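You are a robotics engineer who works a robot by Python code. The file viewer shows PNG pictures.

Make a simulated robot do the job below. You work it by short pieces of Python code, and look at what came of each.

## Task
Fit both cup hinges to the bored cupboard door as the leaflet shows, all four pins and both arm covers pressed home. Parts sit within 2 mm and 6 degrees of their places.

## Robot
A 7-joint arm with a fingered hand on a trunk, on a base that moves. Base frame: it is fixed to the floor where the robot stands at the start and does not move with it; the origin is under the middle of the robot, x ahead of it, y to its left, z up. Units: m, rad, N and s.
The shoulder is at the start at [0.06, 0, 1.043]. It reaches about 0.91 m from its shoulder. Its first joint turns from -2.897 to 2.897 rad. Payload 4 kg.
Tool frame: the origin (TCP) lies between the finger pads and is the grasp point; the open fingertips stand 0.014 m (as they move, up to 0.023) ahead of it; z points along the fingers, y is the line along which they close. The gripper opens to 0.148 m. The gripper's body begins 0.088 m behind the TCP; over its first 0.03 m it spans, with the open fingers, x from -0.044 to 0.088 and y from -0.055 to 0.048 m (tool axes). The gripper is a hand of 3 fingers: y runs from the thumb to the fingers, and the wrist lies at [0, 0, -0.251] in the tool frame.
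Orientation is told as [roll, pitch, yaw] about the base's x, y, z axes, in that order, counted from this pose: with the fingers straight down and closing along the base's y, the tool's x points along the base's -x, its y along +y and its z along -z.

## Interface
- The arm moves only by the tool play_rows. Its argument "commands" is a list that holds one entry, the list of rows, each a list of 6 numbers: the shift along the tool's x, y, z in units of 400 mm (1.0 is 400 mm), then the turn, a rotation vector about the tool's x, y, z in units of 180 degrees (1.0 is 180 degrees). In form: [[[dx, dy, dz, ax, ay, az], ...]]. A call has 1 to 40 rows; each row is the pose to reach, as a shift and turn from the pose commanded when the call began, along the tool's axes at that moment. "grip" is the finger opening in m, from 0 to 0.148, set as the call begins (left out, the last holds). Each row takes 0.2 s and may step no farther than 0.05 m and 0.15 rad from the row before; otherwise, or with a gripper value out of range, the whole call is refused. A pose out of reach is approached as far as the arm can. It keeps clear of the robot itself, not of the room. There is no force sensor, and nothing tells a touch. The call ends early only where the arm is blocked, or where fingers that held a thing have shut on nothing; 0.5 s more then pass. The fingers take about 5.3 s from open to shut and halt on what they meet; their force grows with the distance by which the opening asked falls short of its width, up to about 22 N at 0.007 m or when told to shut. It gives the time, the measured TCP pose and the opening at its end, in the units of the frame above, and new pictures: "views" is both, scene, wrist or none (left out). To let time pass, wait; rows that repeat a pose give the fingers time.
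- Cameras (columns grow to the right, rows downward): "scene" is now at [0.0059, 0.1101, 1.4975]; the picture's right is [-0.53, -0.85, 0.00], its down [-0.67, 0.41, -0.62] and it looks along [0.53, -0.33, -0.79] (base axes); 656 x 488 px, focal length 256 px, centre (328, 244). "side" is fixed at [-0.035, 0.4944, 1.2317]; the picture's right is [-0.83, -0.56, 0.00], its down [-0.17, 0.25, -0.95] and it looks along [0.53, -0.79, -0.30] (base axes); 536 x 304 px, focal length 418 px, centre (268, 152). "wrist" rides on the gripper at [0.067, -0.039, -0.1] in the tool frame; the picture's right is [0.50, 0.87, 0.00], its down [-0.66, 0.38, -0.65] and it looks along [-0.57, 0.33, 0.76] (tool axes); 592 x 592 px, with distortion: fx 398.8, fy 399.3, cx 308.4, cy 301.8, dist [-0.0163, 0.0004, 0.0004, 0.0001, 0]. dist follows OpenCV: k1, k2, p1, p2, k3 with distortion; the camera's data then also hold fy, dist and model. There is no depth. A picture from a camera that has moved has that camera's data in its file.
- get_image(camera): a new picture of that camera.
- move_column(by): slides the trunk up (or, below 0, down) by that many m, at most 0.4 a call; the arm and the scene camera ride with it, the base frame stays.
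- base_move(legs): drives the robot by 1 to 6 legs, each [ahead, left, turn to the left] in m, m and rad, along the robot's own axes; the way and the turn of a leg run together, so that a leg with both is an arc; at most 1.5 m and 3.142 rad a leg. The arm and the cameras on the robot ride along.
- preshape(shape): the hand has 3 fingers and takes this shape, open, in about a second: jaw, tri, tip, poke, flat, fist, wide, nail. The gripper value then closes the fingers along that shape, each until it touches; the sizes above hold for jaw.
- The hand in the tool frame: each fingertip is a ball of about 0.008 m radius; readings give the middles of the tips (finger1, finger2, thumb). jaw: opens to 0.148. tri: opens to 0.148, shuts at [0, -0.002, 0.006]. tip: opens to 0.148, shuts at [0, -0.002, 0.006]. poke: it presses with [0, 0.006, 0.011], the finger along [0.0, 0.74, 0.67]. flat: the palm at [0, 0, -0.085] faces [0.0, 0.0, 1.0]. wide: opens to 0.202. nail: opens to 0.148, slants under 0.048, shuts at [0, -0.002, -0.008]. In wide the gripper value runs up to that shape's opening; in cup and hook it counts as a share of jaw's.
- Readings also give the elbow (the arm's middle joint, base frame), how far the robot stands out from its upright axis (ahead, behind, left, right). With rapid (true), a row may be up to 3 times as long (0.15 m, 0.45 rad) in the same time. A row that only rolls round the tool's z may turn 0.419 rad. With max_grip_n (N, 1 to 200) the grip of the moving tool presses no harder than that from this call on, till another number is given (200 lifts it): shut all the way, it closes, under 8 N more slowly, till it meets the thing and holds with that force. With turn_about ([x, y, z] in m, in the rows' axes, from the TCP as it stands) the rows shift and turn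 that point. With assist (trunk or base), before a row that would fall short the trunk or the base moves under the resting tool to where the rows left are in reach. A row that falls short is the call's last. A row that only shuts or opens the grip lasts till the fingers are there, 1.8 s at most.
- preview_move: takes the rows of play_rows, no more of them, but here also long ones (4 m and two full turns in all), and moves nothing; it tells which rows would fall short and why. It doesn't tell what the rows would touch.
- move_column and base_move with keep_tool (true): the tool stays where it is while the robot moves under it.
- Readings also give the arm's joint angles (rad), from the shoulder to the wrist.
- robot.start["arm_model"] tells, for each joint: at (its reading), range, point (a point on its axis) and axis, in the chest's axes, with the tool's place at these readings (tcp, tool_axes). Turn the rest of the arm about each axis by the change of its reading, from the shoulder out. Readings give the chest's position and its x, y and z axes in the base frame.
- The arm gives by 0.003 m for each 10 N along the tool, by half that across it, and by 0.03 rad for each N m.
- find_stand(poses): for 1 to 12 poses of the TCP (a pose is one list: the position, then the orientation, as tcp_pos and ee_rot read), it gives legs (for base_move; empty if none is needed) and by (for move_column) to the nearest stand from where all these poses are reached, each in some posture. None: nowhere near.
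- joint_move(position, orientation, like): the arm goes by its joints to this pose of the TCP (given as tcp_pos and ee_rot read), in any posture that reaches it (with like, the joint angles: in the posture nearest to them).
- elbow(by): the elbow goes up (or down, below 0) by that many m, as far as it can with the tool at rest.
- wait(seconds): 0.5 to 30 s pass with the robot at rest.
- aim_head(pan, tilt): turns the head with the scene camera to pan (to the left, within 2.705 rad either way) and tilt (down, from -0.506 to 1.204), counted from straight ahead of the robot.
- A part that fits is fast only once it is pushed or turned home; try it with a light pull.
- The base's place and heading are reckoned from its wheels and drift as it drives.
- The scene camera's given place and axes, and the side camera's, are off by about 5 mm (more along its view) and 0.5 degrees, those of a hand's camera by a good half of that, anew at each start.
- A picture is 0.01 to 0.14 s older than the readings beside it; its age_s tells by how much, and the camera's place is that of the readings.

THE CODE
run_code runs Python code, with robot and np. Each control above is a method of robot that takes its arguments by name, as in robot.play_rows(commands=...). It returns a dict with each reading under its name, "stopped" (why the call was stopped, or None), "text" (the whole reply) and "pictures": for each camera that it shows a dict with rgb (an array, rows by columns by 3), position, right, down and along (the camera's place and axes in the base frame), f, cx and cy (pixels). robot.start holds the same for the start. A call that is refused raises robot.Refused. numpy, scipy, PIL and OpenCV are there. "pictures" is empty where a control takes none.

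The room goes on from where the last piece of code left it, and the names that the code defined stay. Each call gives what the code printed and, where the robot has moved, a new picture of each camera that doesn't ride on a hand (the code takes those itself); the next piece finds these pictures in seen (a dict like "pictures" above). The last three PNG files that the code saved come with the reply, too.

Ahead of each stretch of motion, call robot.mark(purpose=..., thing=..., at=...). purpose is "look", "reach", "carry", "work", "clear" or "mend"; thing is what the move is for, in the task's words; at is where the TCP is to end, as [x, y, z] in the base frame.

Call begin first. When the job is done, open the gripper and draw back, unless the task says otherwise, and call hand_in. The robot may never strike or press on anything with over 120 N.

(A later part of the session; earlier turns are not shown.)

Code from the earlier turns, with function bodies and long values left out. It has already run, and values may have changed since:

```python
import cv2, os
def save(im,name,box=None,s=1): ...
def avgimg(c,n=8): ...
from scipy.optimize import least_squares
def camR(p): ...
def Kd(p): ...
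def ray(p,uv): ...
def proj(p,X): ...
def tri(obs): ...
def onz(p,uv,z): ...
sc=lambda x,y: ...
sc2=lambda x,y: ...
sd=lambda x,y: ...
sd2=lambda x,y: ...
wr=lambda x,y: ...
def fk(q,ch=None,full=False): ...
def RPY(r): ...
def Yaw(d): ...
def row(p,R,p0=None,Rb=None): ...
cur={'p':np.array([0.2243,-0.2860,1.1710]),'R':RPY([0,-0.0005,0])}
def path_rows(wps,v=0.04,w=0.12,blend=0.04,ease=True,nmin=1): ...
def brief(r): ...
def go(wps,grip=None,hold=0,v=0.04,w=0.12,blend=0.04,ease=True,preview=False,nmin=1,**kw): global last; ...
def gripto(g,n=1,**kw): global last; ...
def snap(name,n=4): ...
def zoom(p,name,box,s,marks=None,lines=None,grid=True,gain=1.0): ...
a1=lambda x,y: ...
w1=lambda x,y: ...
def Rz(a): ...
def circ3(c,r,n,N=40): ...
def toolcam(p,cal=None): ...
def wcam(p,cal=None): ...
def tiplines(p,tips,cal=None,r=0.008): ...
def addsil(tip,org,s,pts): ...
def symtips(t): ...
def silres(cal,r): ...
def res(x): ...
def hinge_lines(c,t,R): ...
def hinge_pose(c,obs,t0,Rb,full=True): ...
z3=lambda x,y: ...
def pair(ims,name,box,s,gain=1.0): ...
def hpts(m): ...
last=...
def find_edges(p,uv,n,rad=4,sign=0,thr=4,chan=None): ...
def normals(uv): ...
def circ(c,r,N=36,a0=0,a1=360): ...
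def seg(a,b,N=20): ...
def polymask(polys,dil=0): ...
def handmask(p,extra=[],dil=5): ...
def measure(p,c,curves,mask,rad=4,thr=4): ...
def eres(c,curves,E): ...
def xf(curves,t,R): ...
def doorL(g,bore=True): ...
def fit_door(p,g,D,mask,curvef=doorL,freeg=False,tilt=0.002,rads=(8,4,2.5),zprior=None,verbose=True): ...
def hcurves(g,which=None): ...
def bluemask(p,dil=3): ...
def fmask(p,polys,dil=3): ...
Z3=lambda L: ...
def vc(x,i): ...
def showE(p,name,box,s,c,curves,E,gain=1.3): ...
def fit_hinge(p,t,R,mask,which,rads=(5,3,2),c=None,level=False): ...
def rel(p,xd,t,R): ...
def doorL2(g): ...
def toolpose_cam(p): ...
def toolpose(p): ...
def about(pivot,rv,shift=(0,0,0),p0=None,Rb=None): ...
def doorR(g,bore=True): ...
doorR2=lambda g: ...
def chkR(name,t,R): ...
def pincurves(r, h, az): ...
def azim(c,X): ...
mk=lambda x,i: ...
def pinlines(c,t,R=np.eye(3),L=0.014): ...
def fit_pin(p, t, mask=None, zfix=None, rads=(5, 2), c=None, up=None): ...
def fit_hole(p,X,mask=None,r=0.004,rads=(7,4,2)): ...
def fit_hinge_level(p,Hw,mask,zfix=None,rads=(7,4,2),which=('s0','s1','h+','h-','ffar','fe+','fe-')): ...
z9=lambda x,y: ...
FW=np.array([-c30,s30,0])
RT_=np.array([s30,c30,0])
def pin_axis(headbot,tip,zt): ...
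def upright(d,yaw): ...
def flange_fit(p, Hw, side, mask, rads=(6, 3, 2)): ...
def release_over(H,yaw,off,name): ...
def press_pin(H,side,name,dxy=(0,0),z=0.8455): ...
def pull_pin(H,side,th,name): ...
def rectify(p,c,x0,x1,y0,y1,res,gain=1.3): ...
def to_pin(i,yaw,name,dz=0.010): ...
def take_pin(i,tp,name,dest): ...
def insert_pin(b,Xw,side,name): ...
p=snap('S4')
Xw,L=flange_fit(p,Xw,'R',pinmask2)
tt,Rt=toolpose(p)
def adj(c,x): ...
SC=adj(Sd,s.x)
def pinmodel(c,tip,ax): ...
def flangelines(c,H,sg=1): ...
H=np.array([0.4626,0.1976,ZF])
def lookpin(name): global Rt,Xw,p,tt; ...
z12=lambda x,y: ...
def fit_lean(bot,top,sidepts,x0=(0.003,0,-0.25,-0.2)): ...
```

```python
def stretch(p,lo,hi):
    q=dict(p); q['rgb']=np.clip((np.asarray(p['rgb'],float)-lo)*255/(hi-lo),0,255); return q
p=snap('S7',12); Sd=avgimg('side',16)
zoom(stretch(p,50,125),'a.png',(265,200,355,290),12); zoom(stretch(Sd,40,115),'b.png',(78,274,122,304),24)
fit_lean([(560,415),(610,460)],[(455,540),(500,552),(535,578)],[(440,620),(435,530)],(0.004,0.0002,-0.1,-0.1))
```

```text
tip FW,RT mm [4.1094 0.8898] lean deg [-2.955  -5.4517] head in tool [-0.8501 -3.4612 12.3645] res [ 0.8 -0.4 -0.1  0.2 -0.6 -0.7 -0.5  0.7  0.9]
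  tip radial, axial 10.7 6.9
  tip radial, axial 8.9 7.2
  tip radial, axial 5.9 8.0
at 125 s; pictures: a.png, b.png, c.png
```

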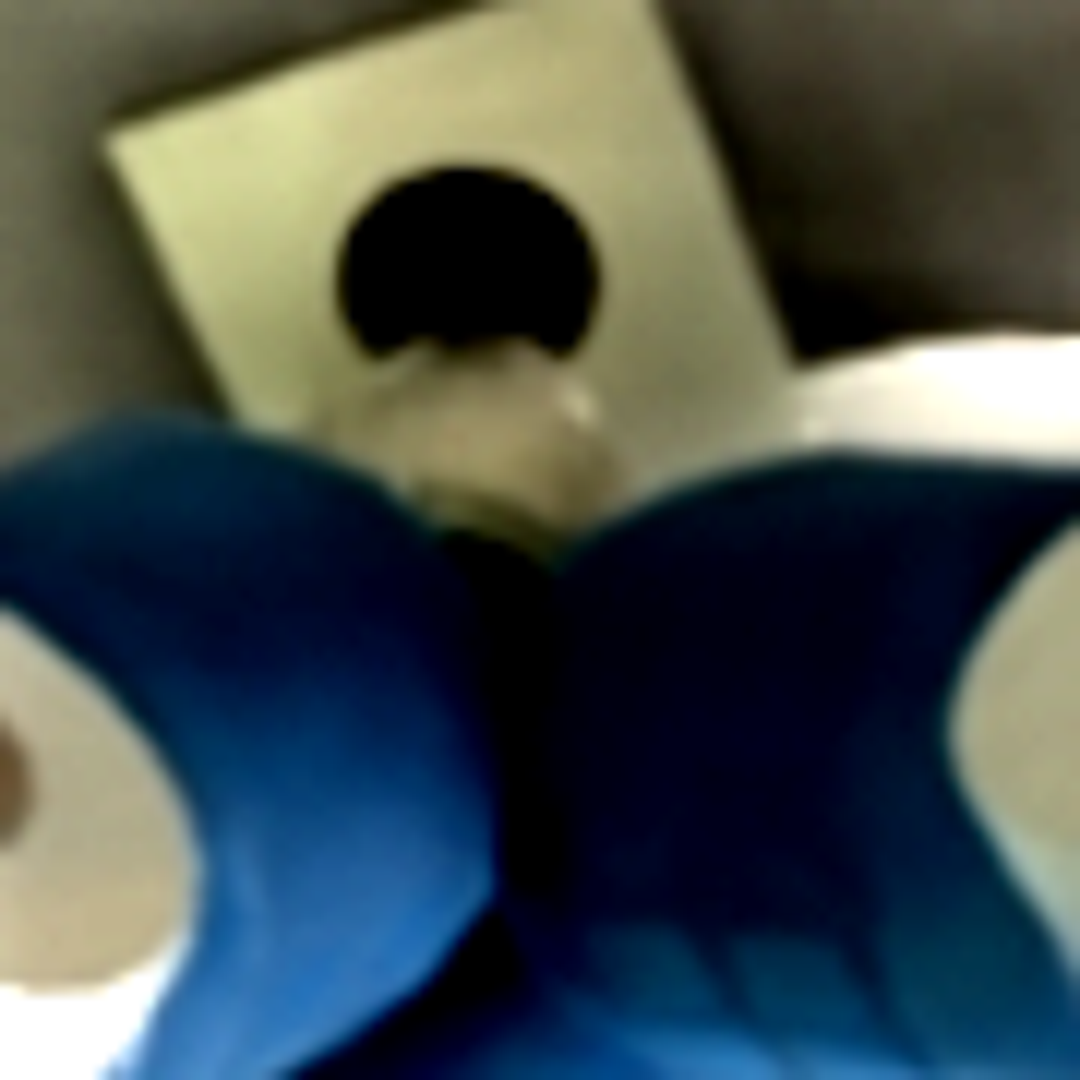

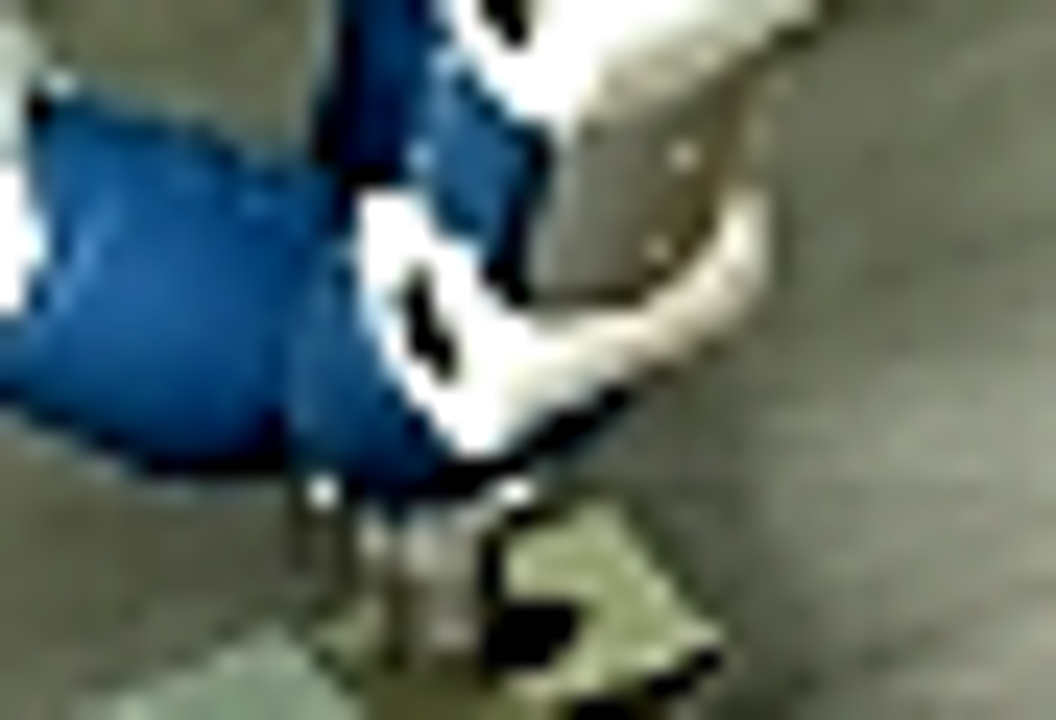

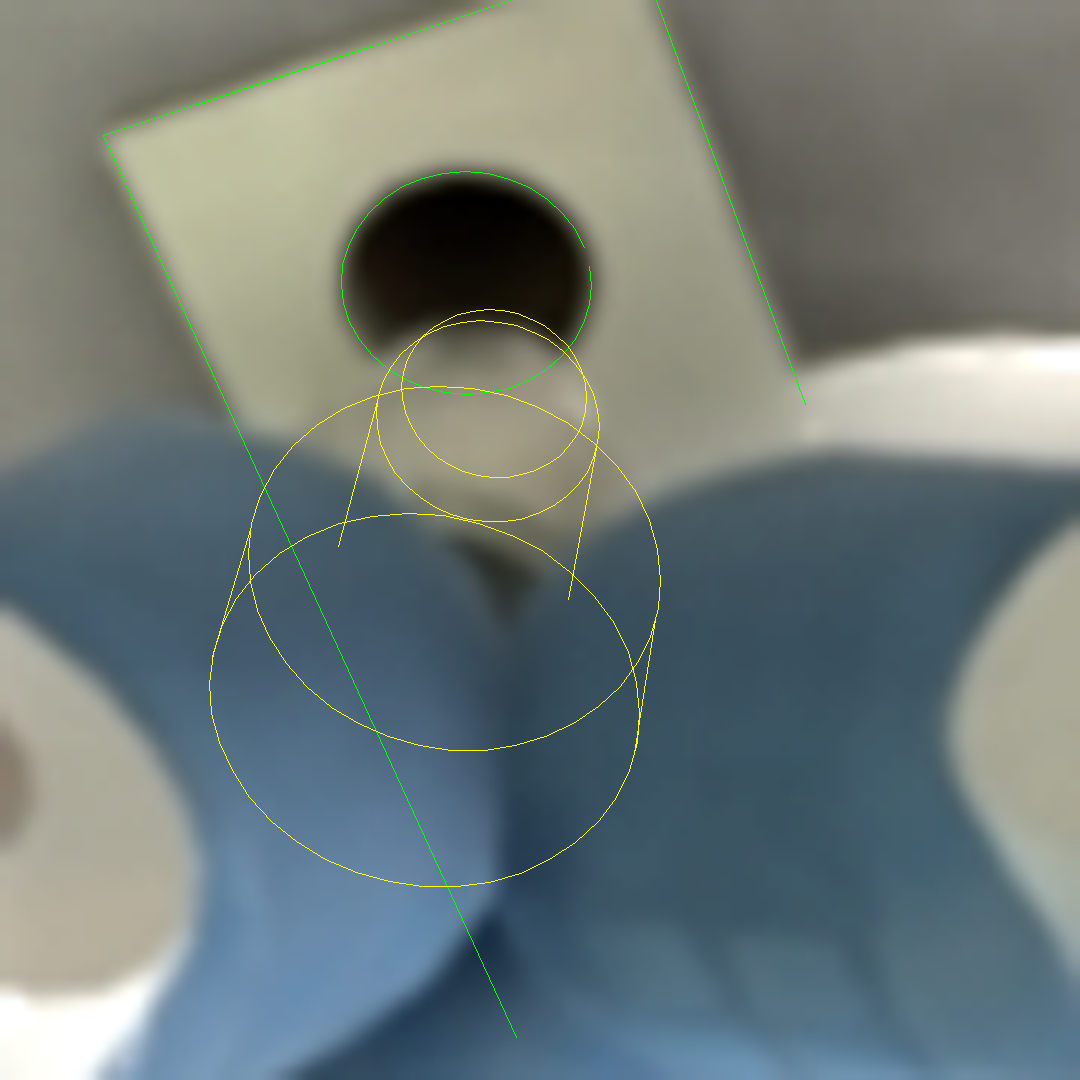

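```python
fw0=Yaw(25)@FW; rt0=Yaw(25)@RT_
def twist(deg,dfw,drt,hd=(-0.0008,-0.0035,0.012),dz=0):
    piv=cur['p']+cur['R']@np.array(hd)
    W=[about(piv,np.radians([0,0,deg*k/3]),(fw0*dfw+rt0*drt+[0,0,dz])*k/3) for k in (1,2,3)]
    go(W,v=0.002,w=0.07,blend=0,ease=False)
twist(18,-0.0013,-0.0004)
lookpin('S8')
```

```text
t 125.9 tcp [0.461, 0.2009, 0.8681] rot [-0.29  0.   42.63] open 0.0064 stopped None
  cmd [0.4616 0.2017 0.8651] tips [[0.0058, 0.0041, 0.0052], [-0.0059, 0.003, 0.0044], [-0.0005, -0.0089, 0.0033]] q [0.321, 1.089, 1.119, 1.822, -1.161, 1.061, -1.035] chest [-0.0161, -0.0015, 1.123]
hole [0.4629 0.1982] {'e': 10, 'f': 6, 'n': 7, 'h': 17} tool [ 1.2078 -2.3845 32.37  ]
hole FW,RT,z [-2.2382 -1.4612 32.37  ] off [ 0.4366 -0.8537  2.7161]
at 126 s; pictures: scene, side, a.png, c.png
```

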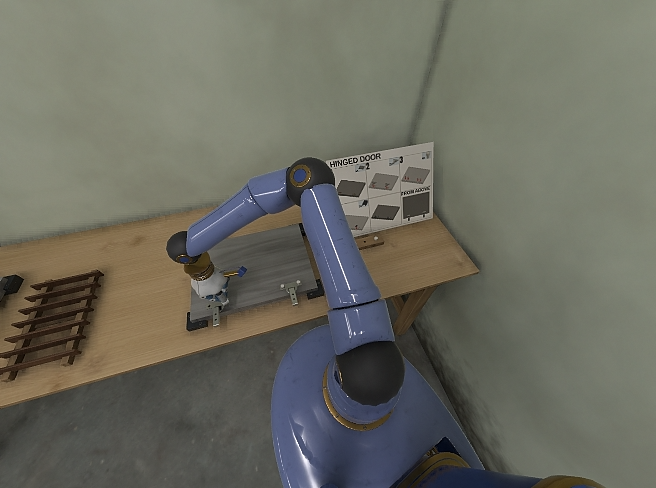

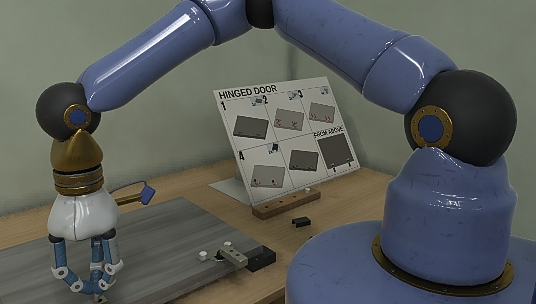

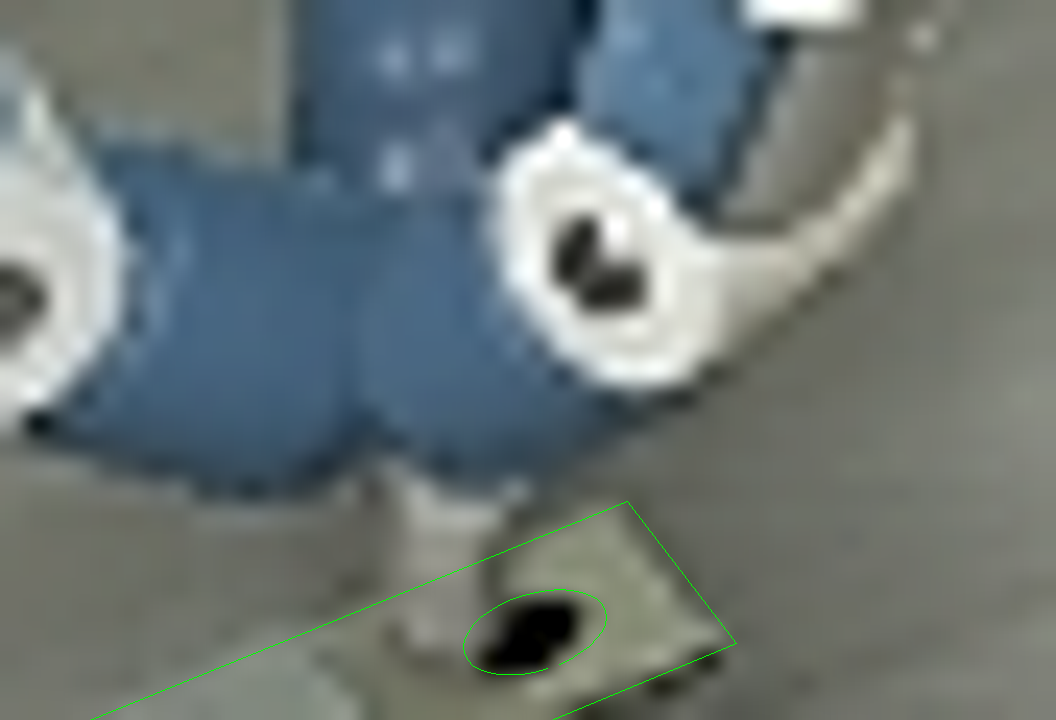

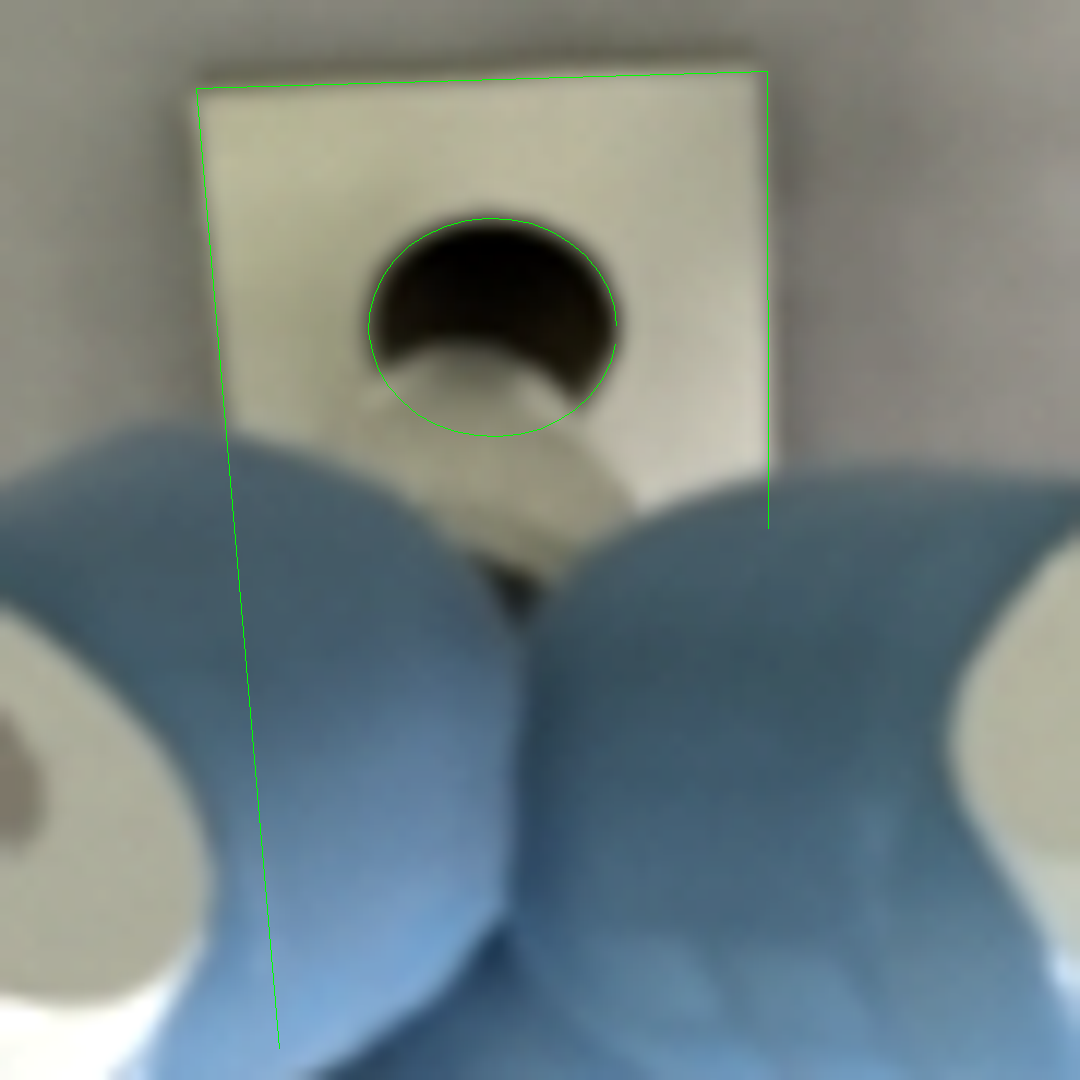

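```python
twist(22,-0.0012,-0.0005)
lookpin('S9')
```

```text
t 127.6 tcp [0.4618, 0.1973, 0.8684] rot [-0.23 -0.06 64.63] open 0.0063 stopped None
  cmd [0.4608 0.1992 0.8651] tips [[0.0058, 0.0041, 0.0052], [-0.0059, 0.003, 0.0044], [-0.0005, -0.0089, 0.0033]] q [0.353, 1.129, 1.168, 1.829, -1.204, 1.1, -1.405] chest [-0.0162, -0.0014, 1.1226]
hole [0.4625 0.1984] {'e': 10, 'f': 7, 'n': 3, 'h': 12} tool [-0.1822 -0.3138 32.5509]
hole FW,RT,z [ 0.0009 -0.3628 32.5509] off [ 1.146  -0.8907  2.9091]
at 128 s; pictures: scene, side, a.png, c.png
```

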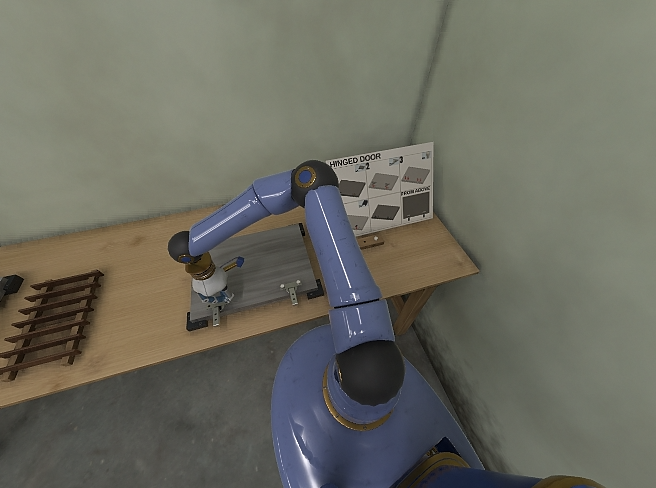

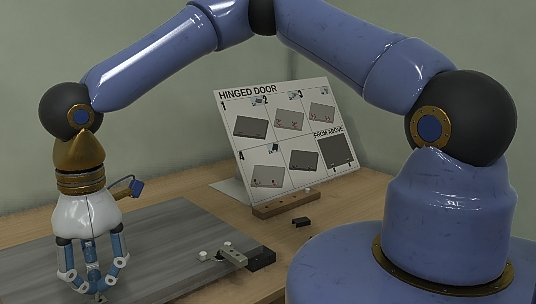

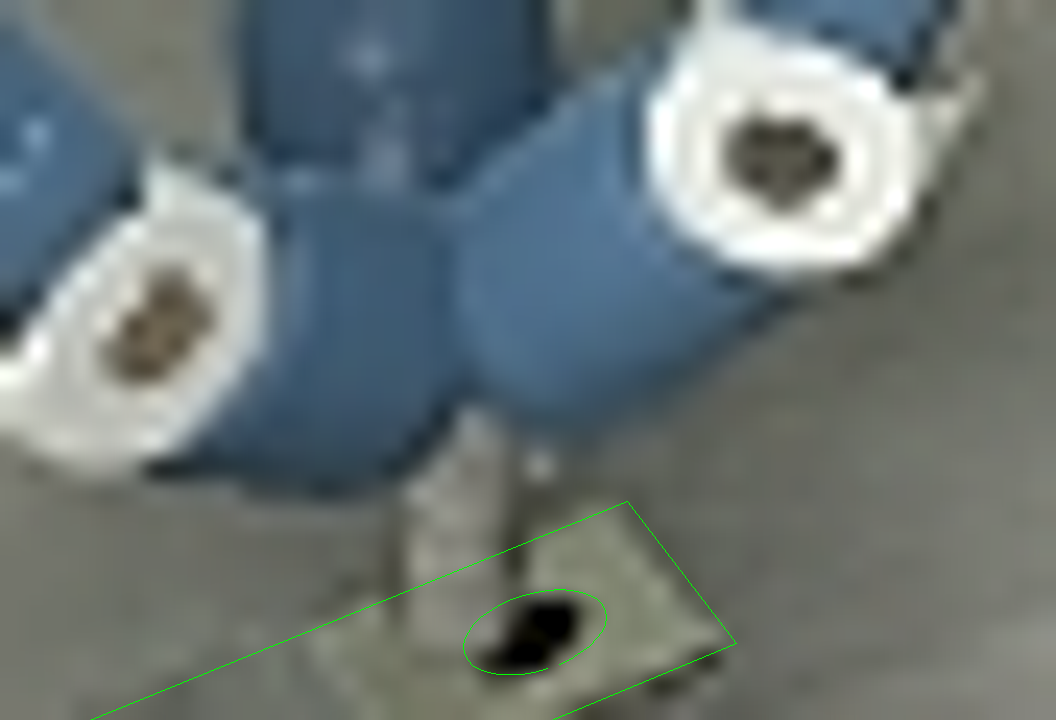

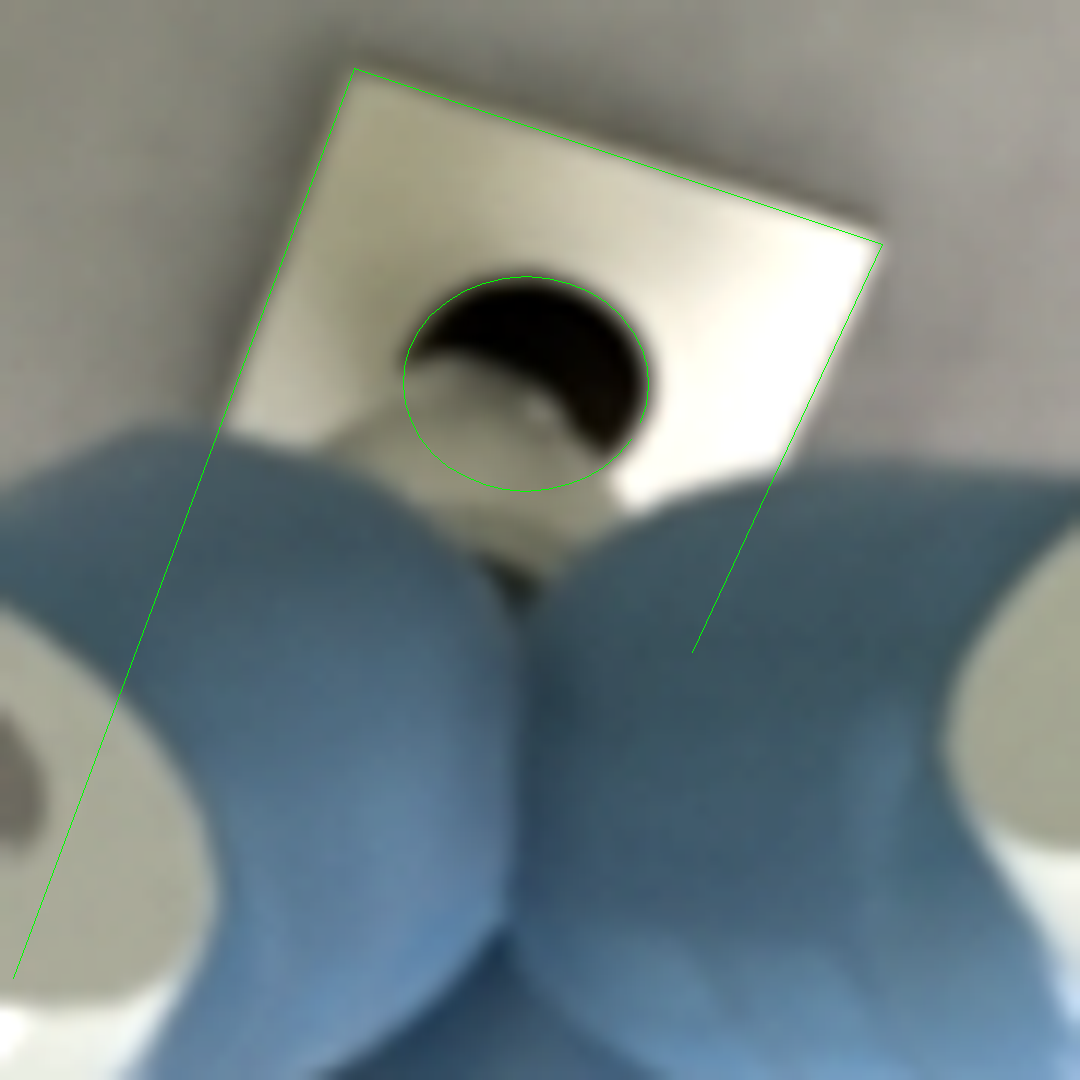

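```python
twist(24,-0.0011,-0.0006)
lookpin('S10')
```

```text
t 129.1 tcp [0.4613, 0.1949, 0.8691] rot [-0.4   0.46 88.87] open 0.0061 stopped None
  cmd [0.4607 0.1965 0.8651] tips [[0.0059, 0.0034, 0.0052], [-0.0059, 0.003, 0.0044], [-0.0005, -0.0089, 0.0033]] q [0.365, 1.152, 1.192, 1.831, -1.232, 1.131, -1.813] chest [-0.0162, -0.0014, 1.1227]
hole [0.462  0.1982] {'e': 7, 'f': 8, 'n': 0, 'h': 2} tool [-2.7235  0.3466 32.6408]
hole FW,RT,z [ 2.5319 -1.0616 32.6408] off [ 1.3921 -0.7383  3.0207]
at 129 s; pictures: scene, side, a.png, c.png
```

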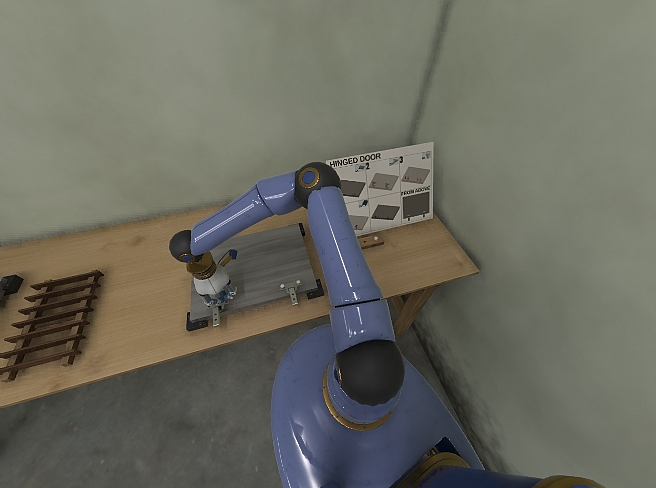

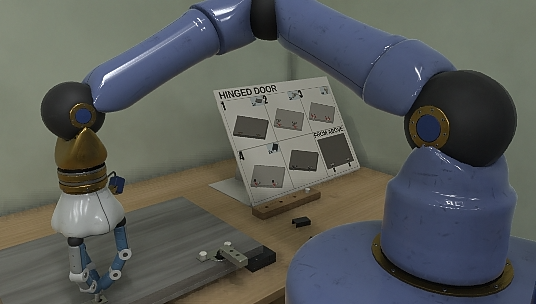

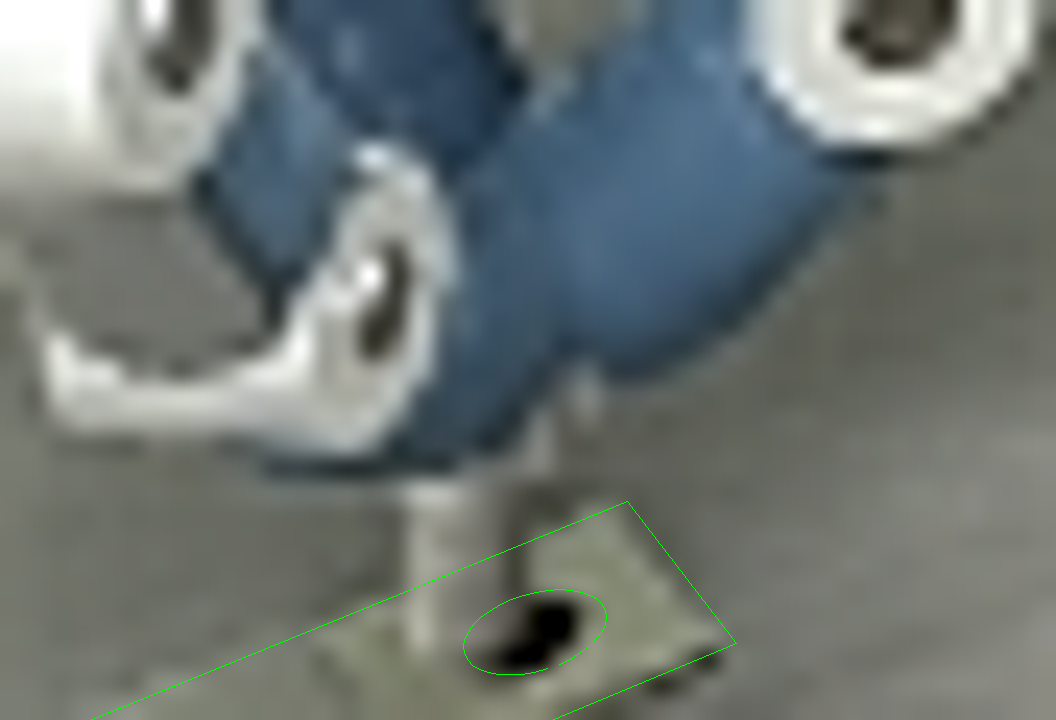

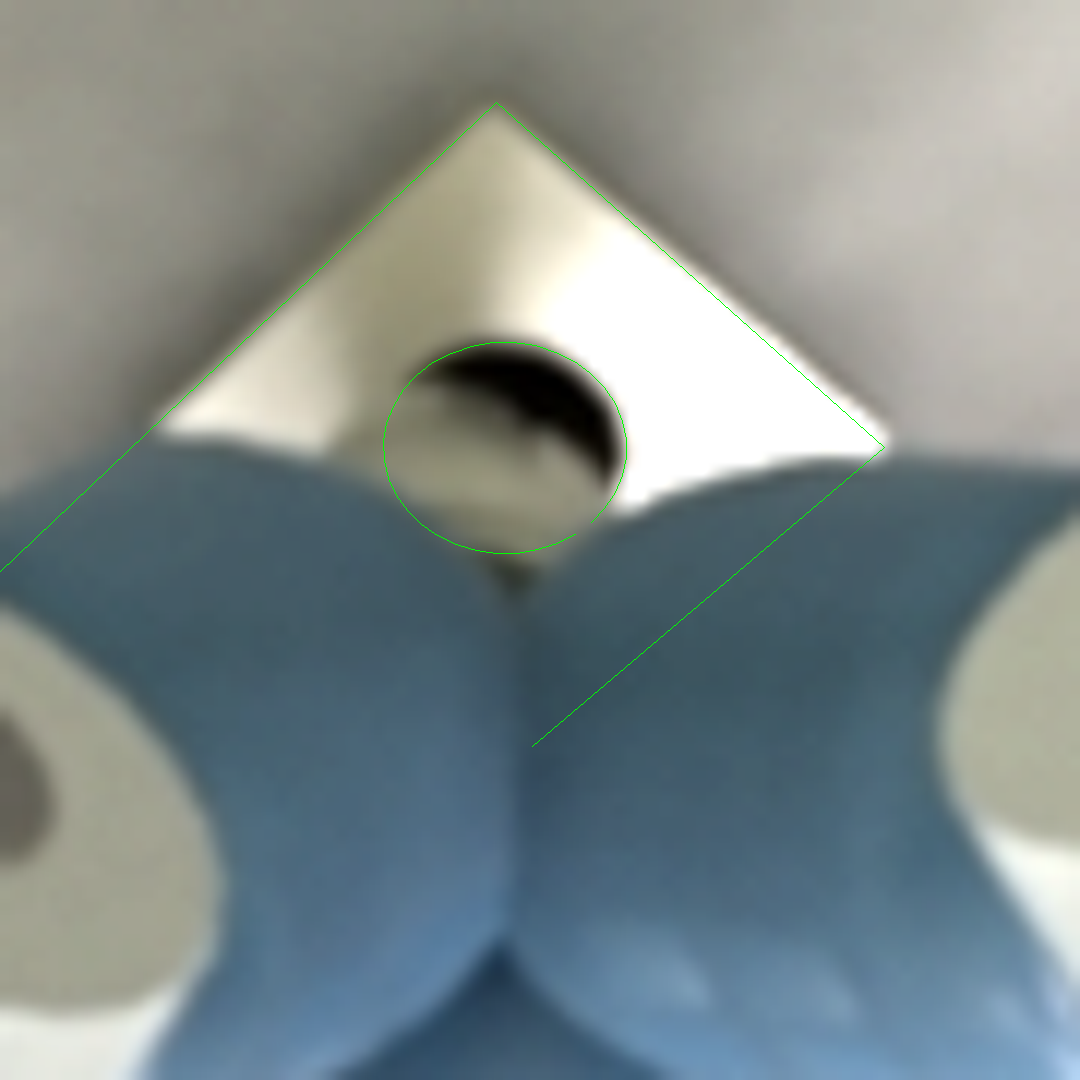

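```python
twist(28,-0.0012,0.0011)
lookpin('S11')
```

```text
t 130.9 tcp [0.4589, 0.1934, 0.8682] rot [ -0.06   0.34 116.65] open 0.006 stopped None
  cmd [0.4599 0.1945 0.8651] tips [[0.0056, 0.0038, 0.0045], [-0.0068, 0.0035, 0.0051], [0.0, -0.0081, 0.0044]] q [0.393, 1.192, 1.236, 1.843, -1.272, 1.169, -2.283] chest [-0.016, -0.0014, 1.1233]
hole [0.461  0.1977] {'e': 5, 'f': 38, 'n': 0, 'h': 6} tool [-3.3667 -2.8905 32.3127]
hole FW,RT,z [ 1.4704 -4.1866 32.3127] off [-0.0198 -1.1057  2.6801]
at 131 s; pictures: scene, side, a.png, c.png
```

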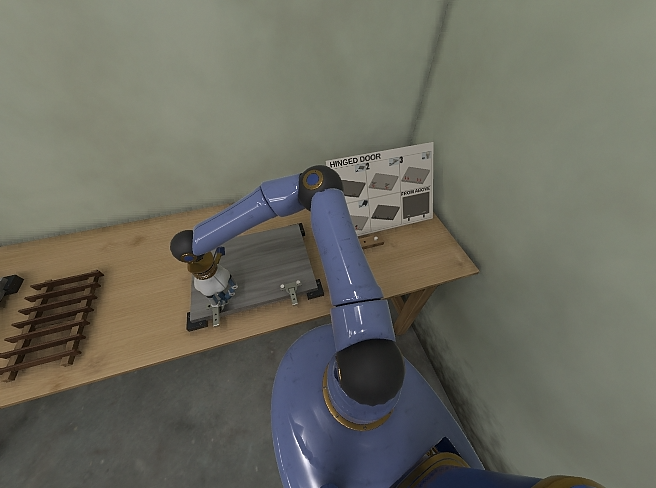

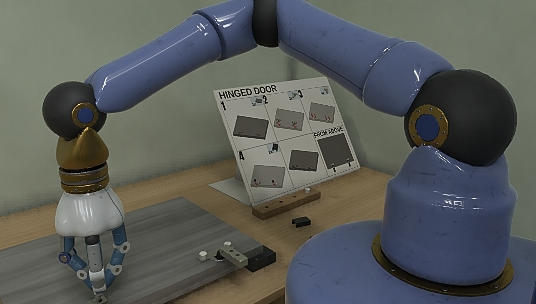

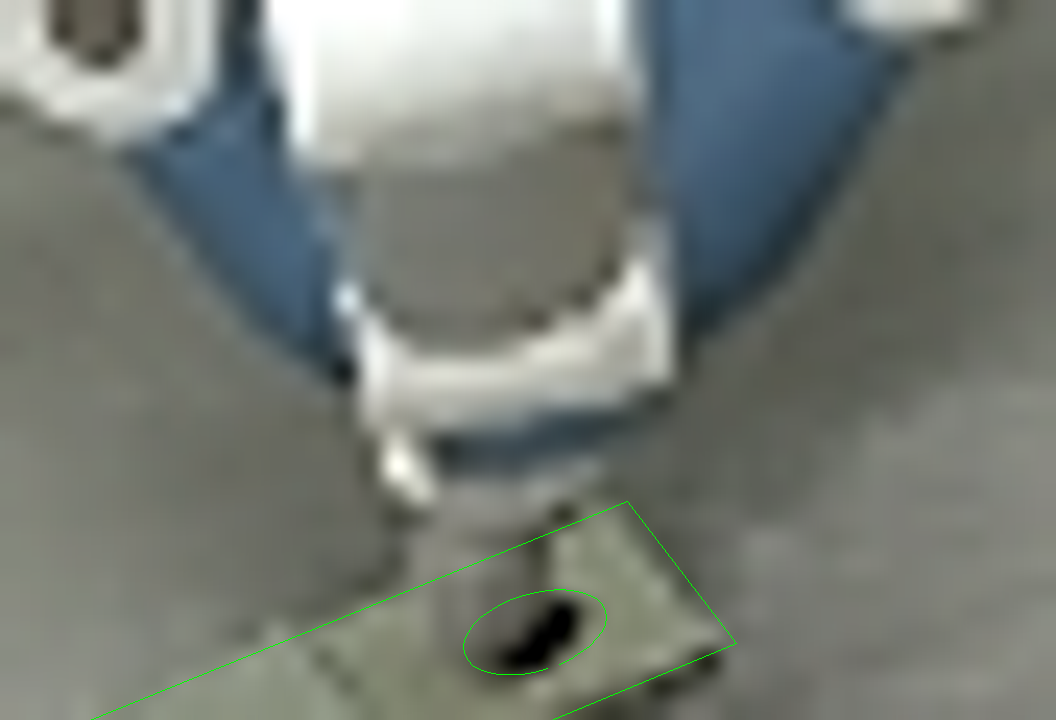

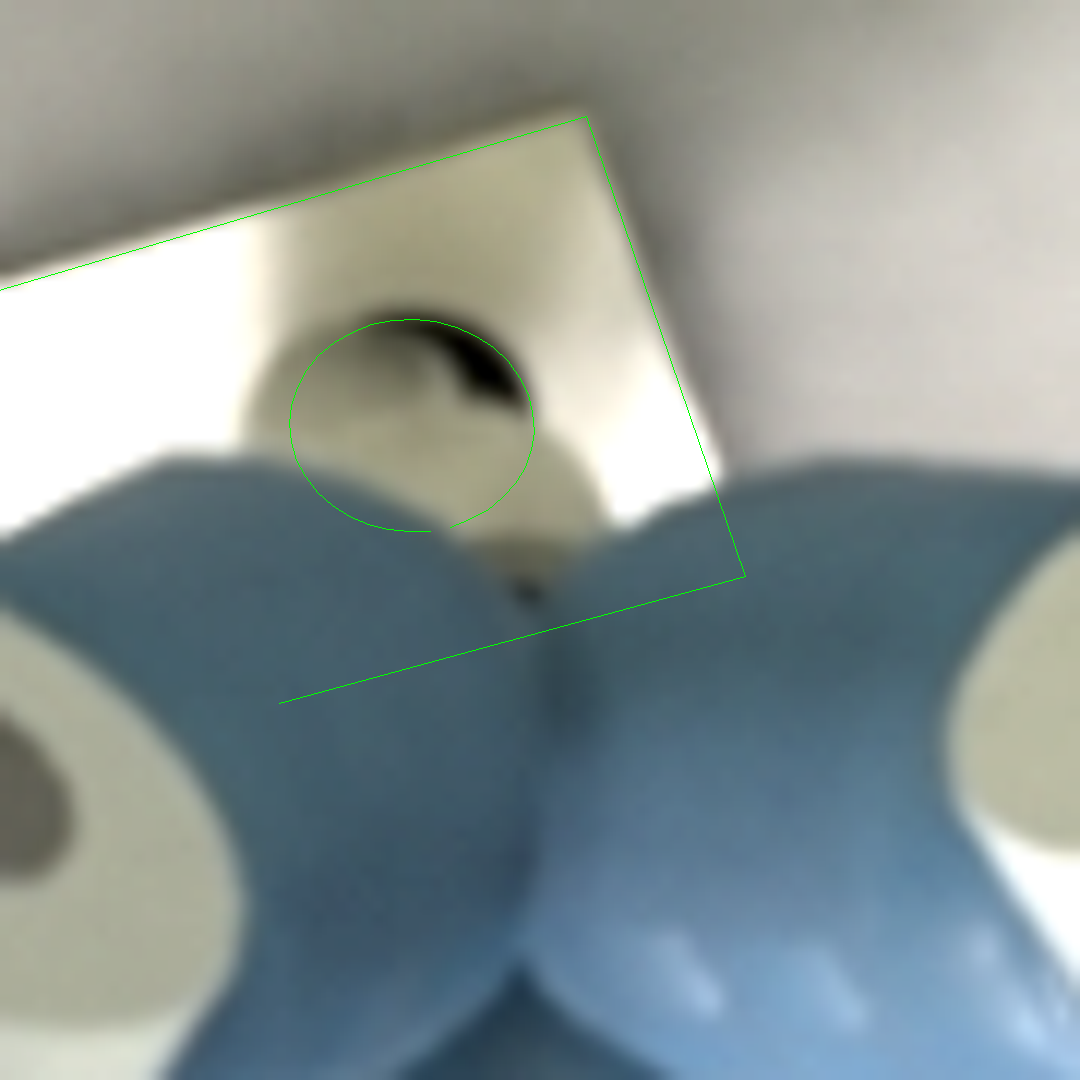

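```python
lookpin('S12')
zoom(p,'b.png',(150,120,470,440),3.2,gain=1.5)
```

```text
hole [0.461  0.1977] {'e': 5, 'f': 38, 'n': 0, 'h': 6} tool [-3.3709 -2.8811 32.3127]
hole FW,RT,z [ 1.4787 -4.1806 32.3127] off [-0.0198 -1.1057  2.6801]
at 131 s; pictures: a.png, c.png, b.png
```

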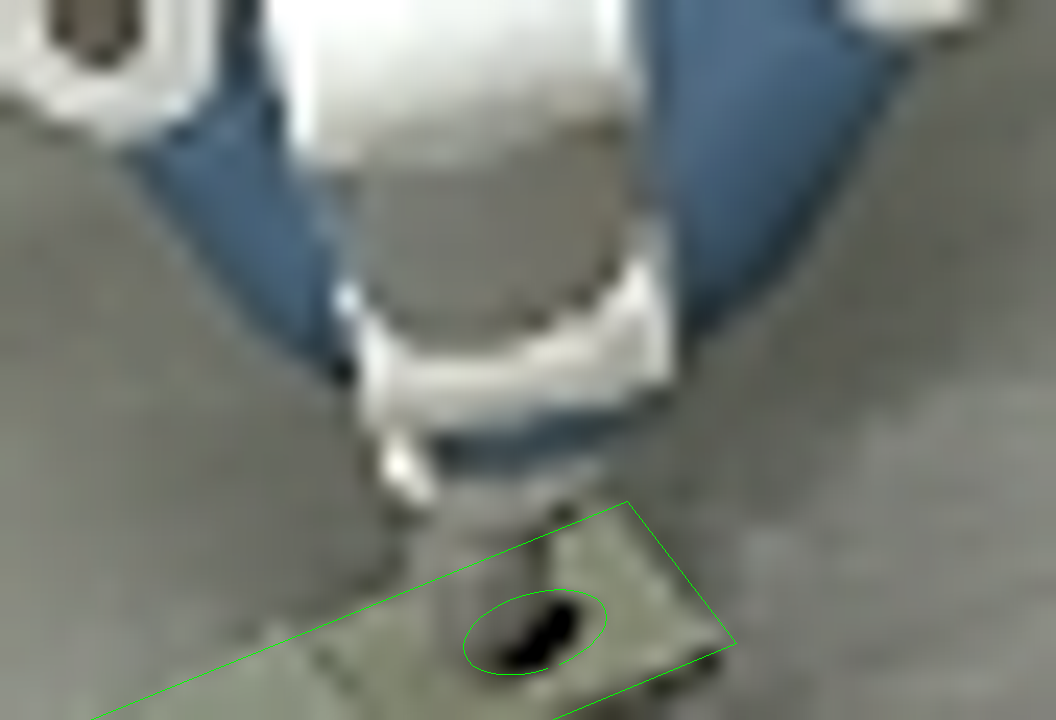

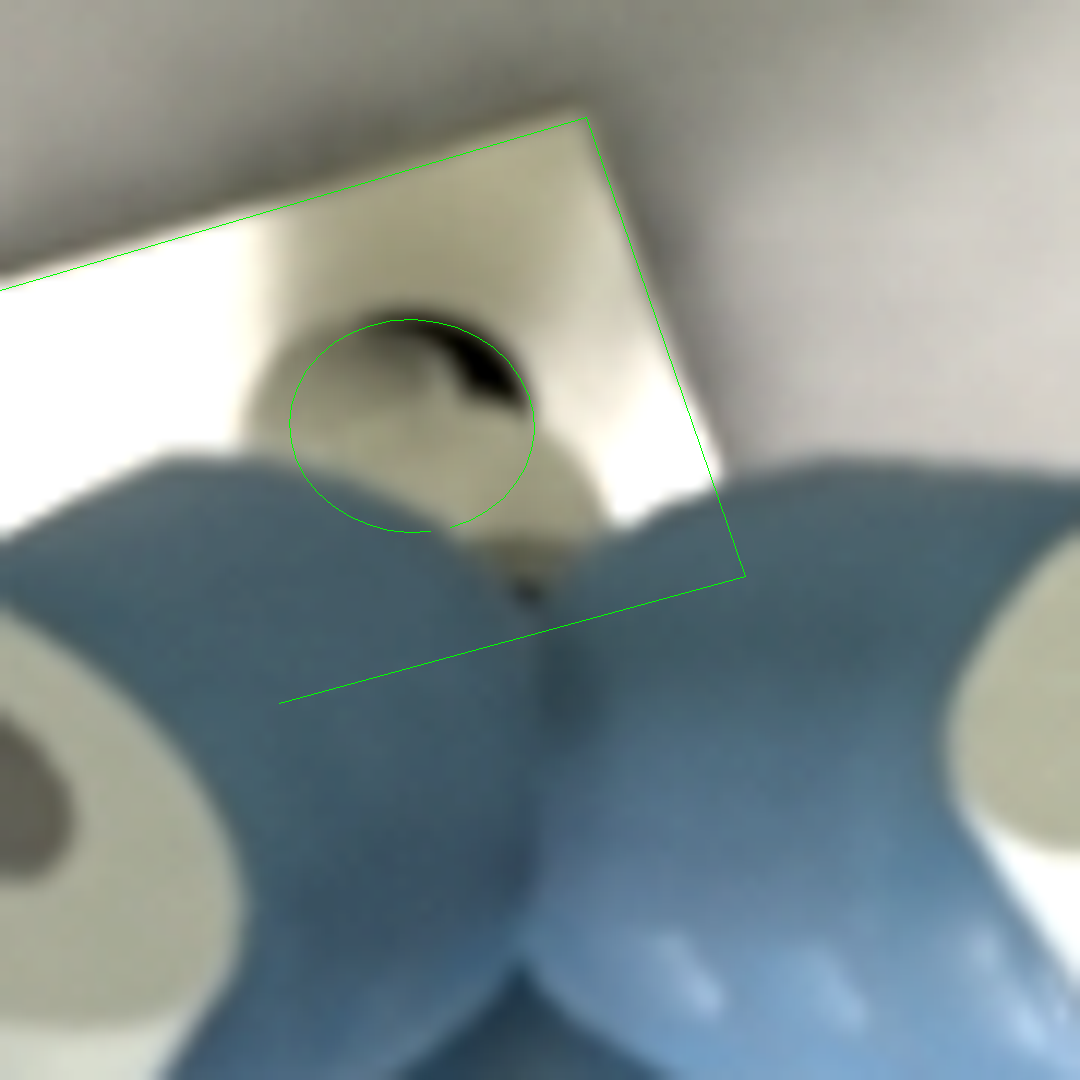

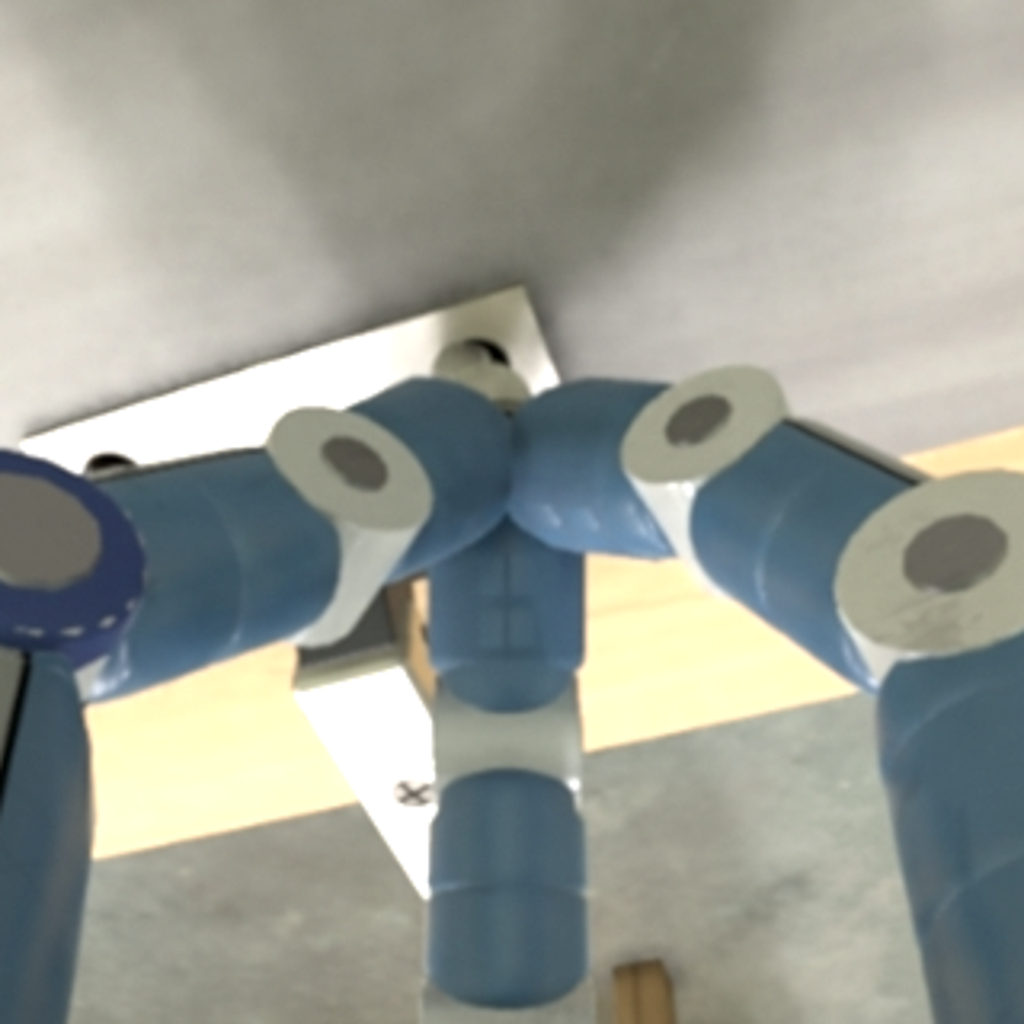

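```python
def twist2(deg,dfw,drt,hd=(-0.0005,-0.0027,0.012),dz=0):
    piv=cur['p']+cur['R']@np.array(hd); sh=cur['R']@(FW*dfw+RT_*drt)+[0,0,dz]
    W=[about(piv,np.radians([0,0,deg*k/3]),sh*f) for k,f in ((1,.7),(2,.9),(3,1))]
    go(W,v=0.002,w=0.07,blend=0,ease=False)
robot.mark(purpose="mend",thing="pin off the rim into its hole",at=[0.461,0.196,0.865])
twist2(28,-0.001,-0.0004)
lookpin('S13')
```

```text
t 132.7 tcp [0.4626, 0.1902, 0.8683] rot [  0.11   0.34 144.9 ] open 0.0056 stopped None
  cmd [0.4619 0.1935 0.8651] tips [[0.0061, 0.0047, 0.0053], [-0.0076, 0.0035, 0.0051], [-0.0003, -0.0069, 0.0045]] q [0.407, 1.23, 1.272, 1.834, -1.306, 1.211, -2.773] chest [-0.0164, -0.0008, 1.1211]
hole [0.4611 0.198 ] {'e': 1, 'f': 44, 'n': 0, 'h': 3} tool [-5.6776 -4.0679 32.4103]
hole FW,RT,z [ 2.883  -6.3617 32.4103] off [ 1.3216 -1.9462  2.8062]
at 133 s; pictures: scene, side, a.png, c.png
```

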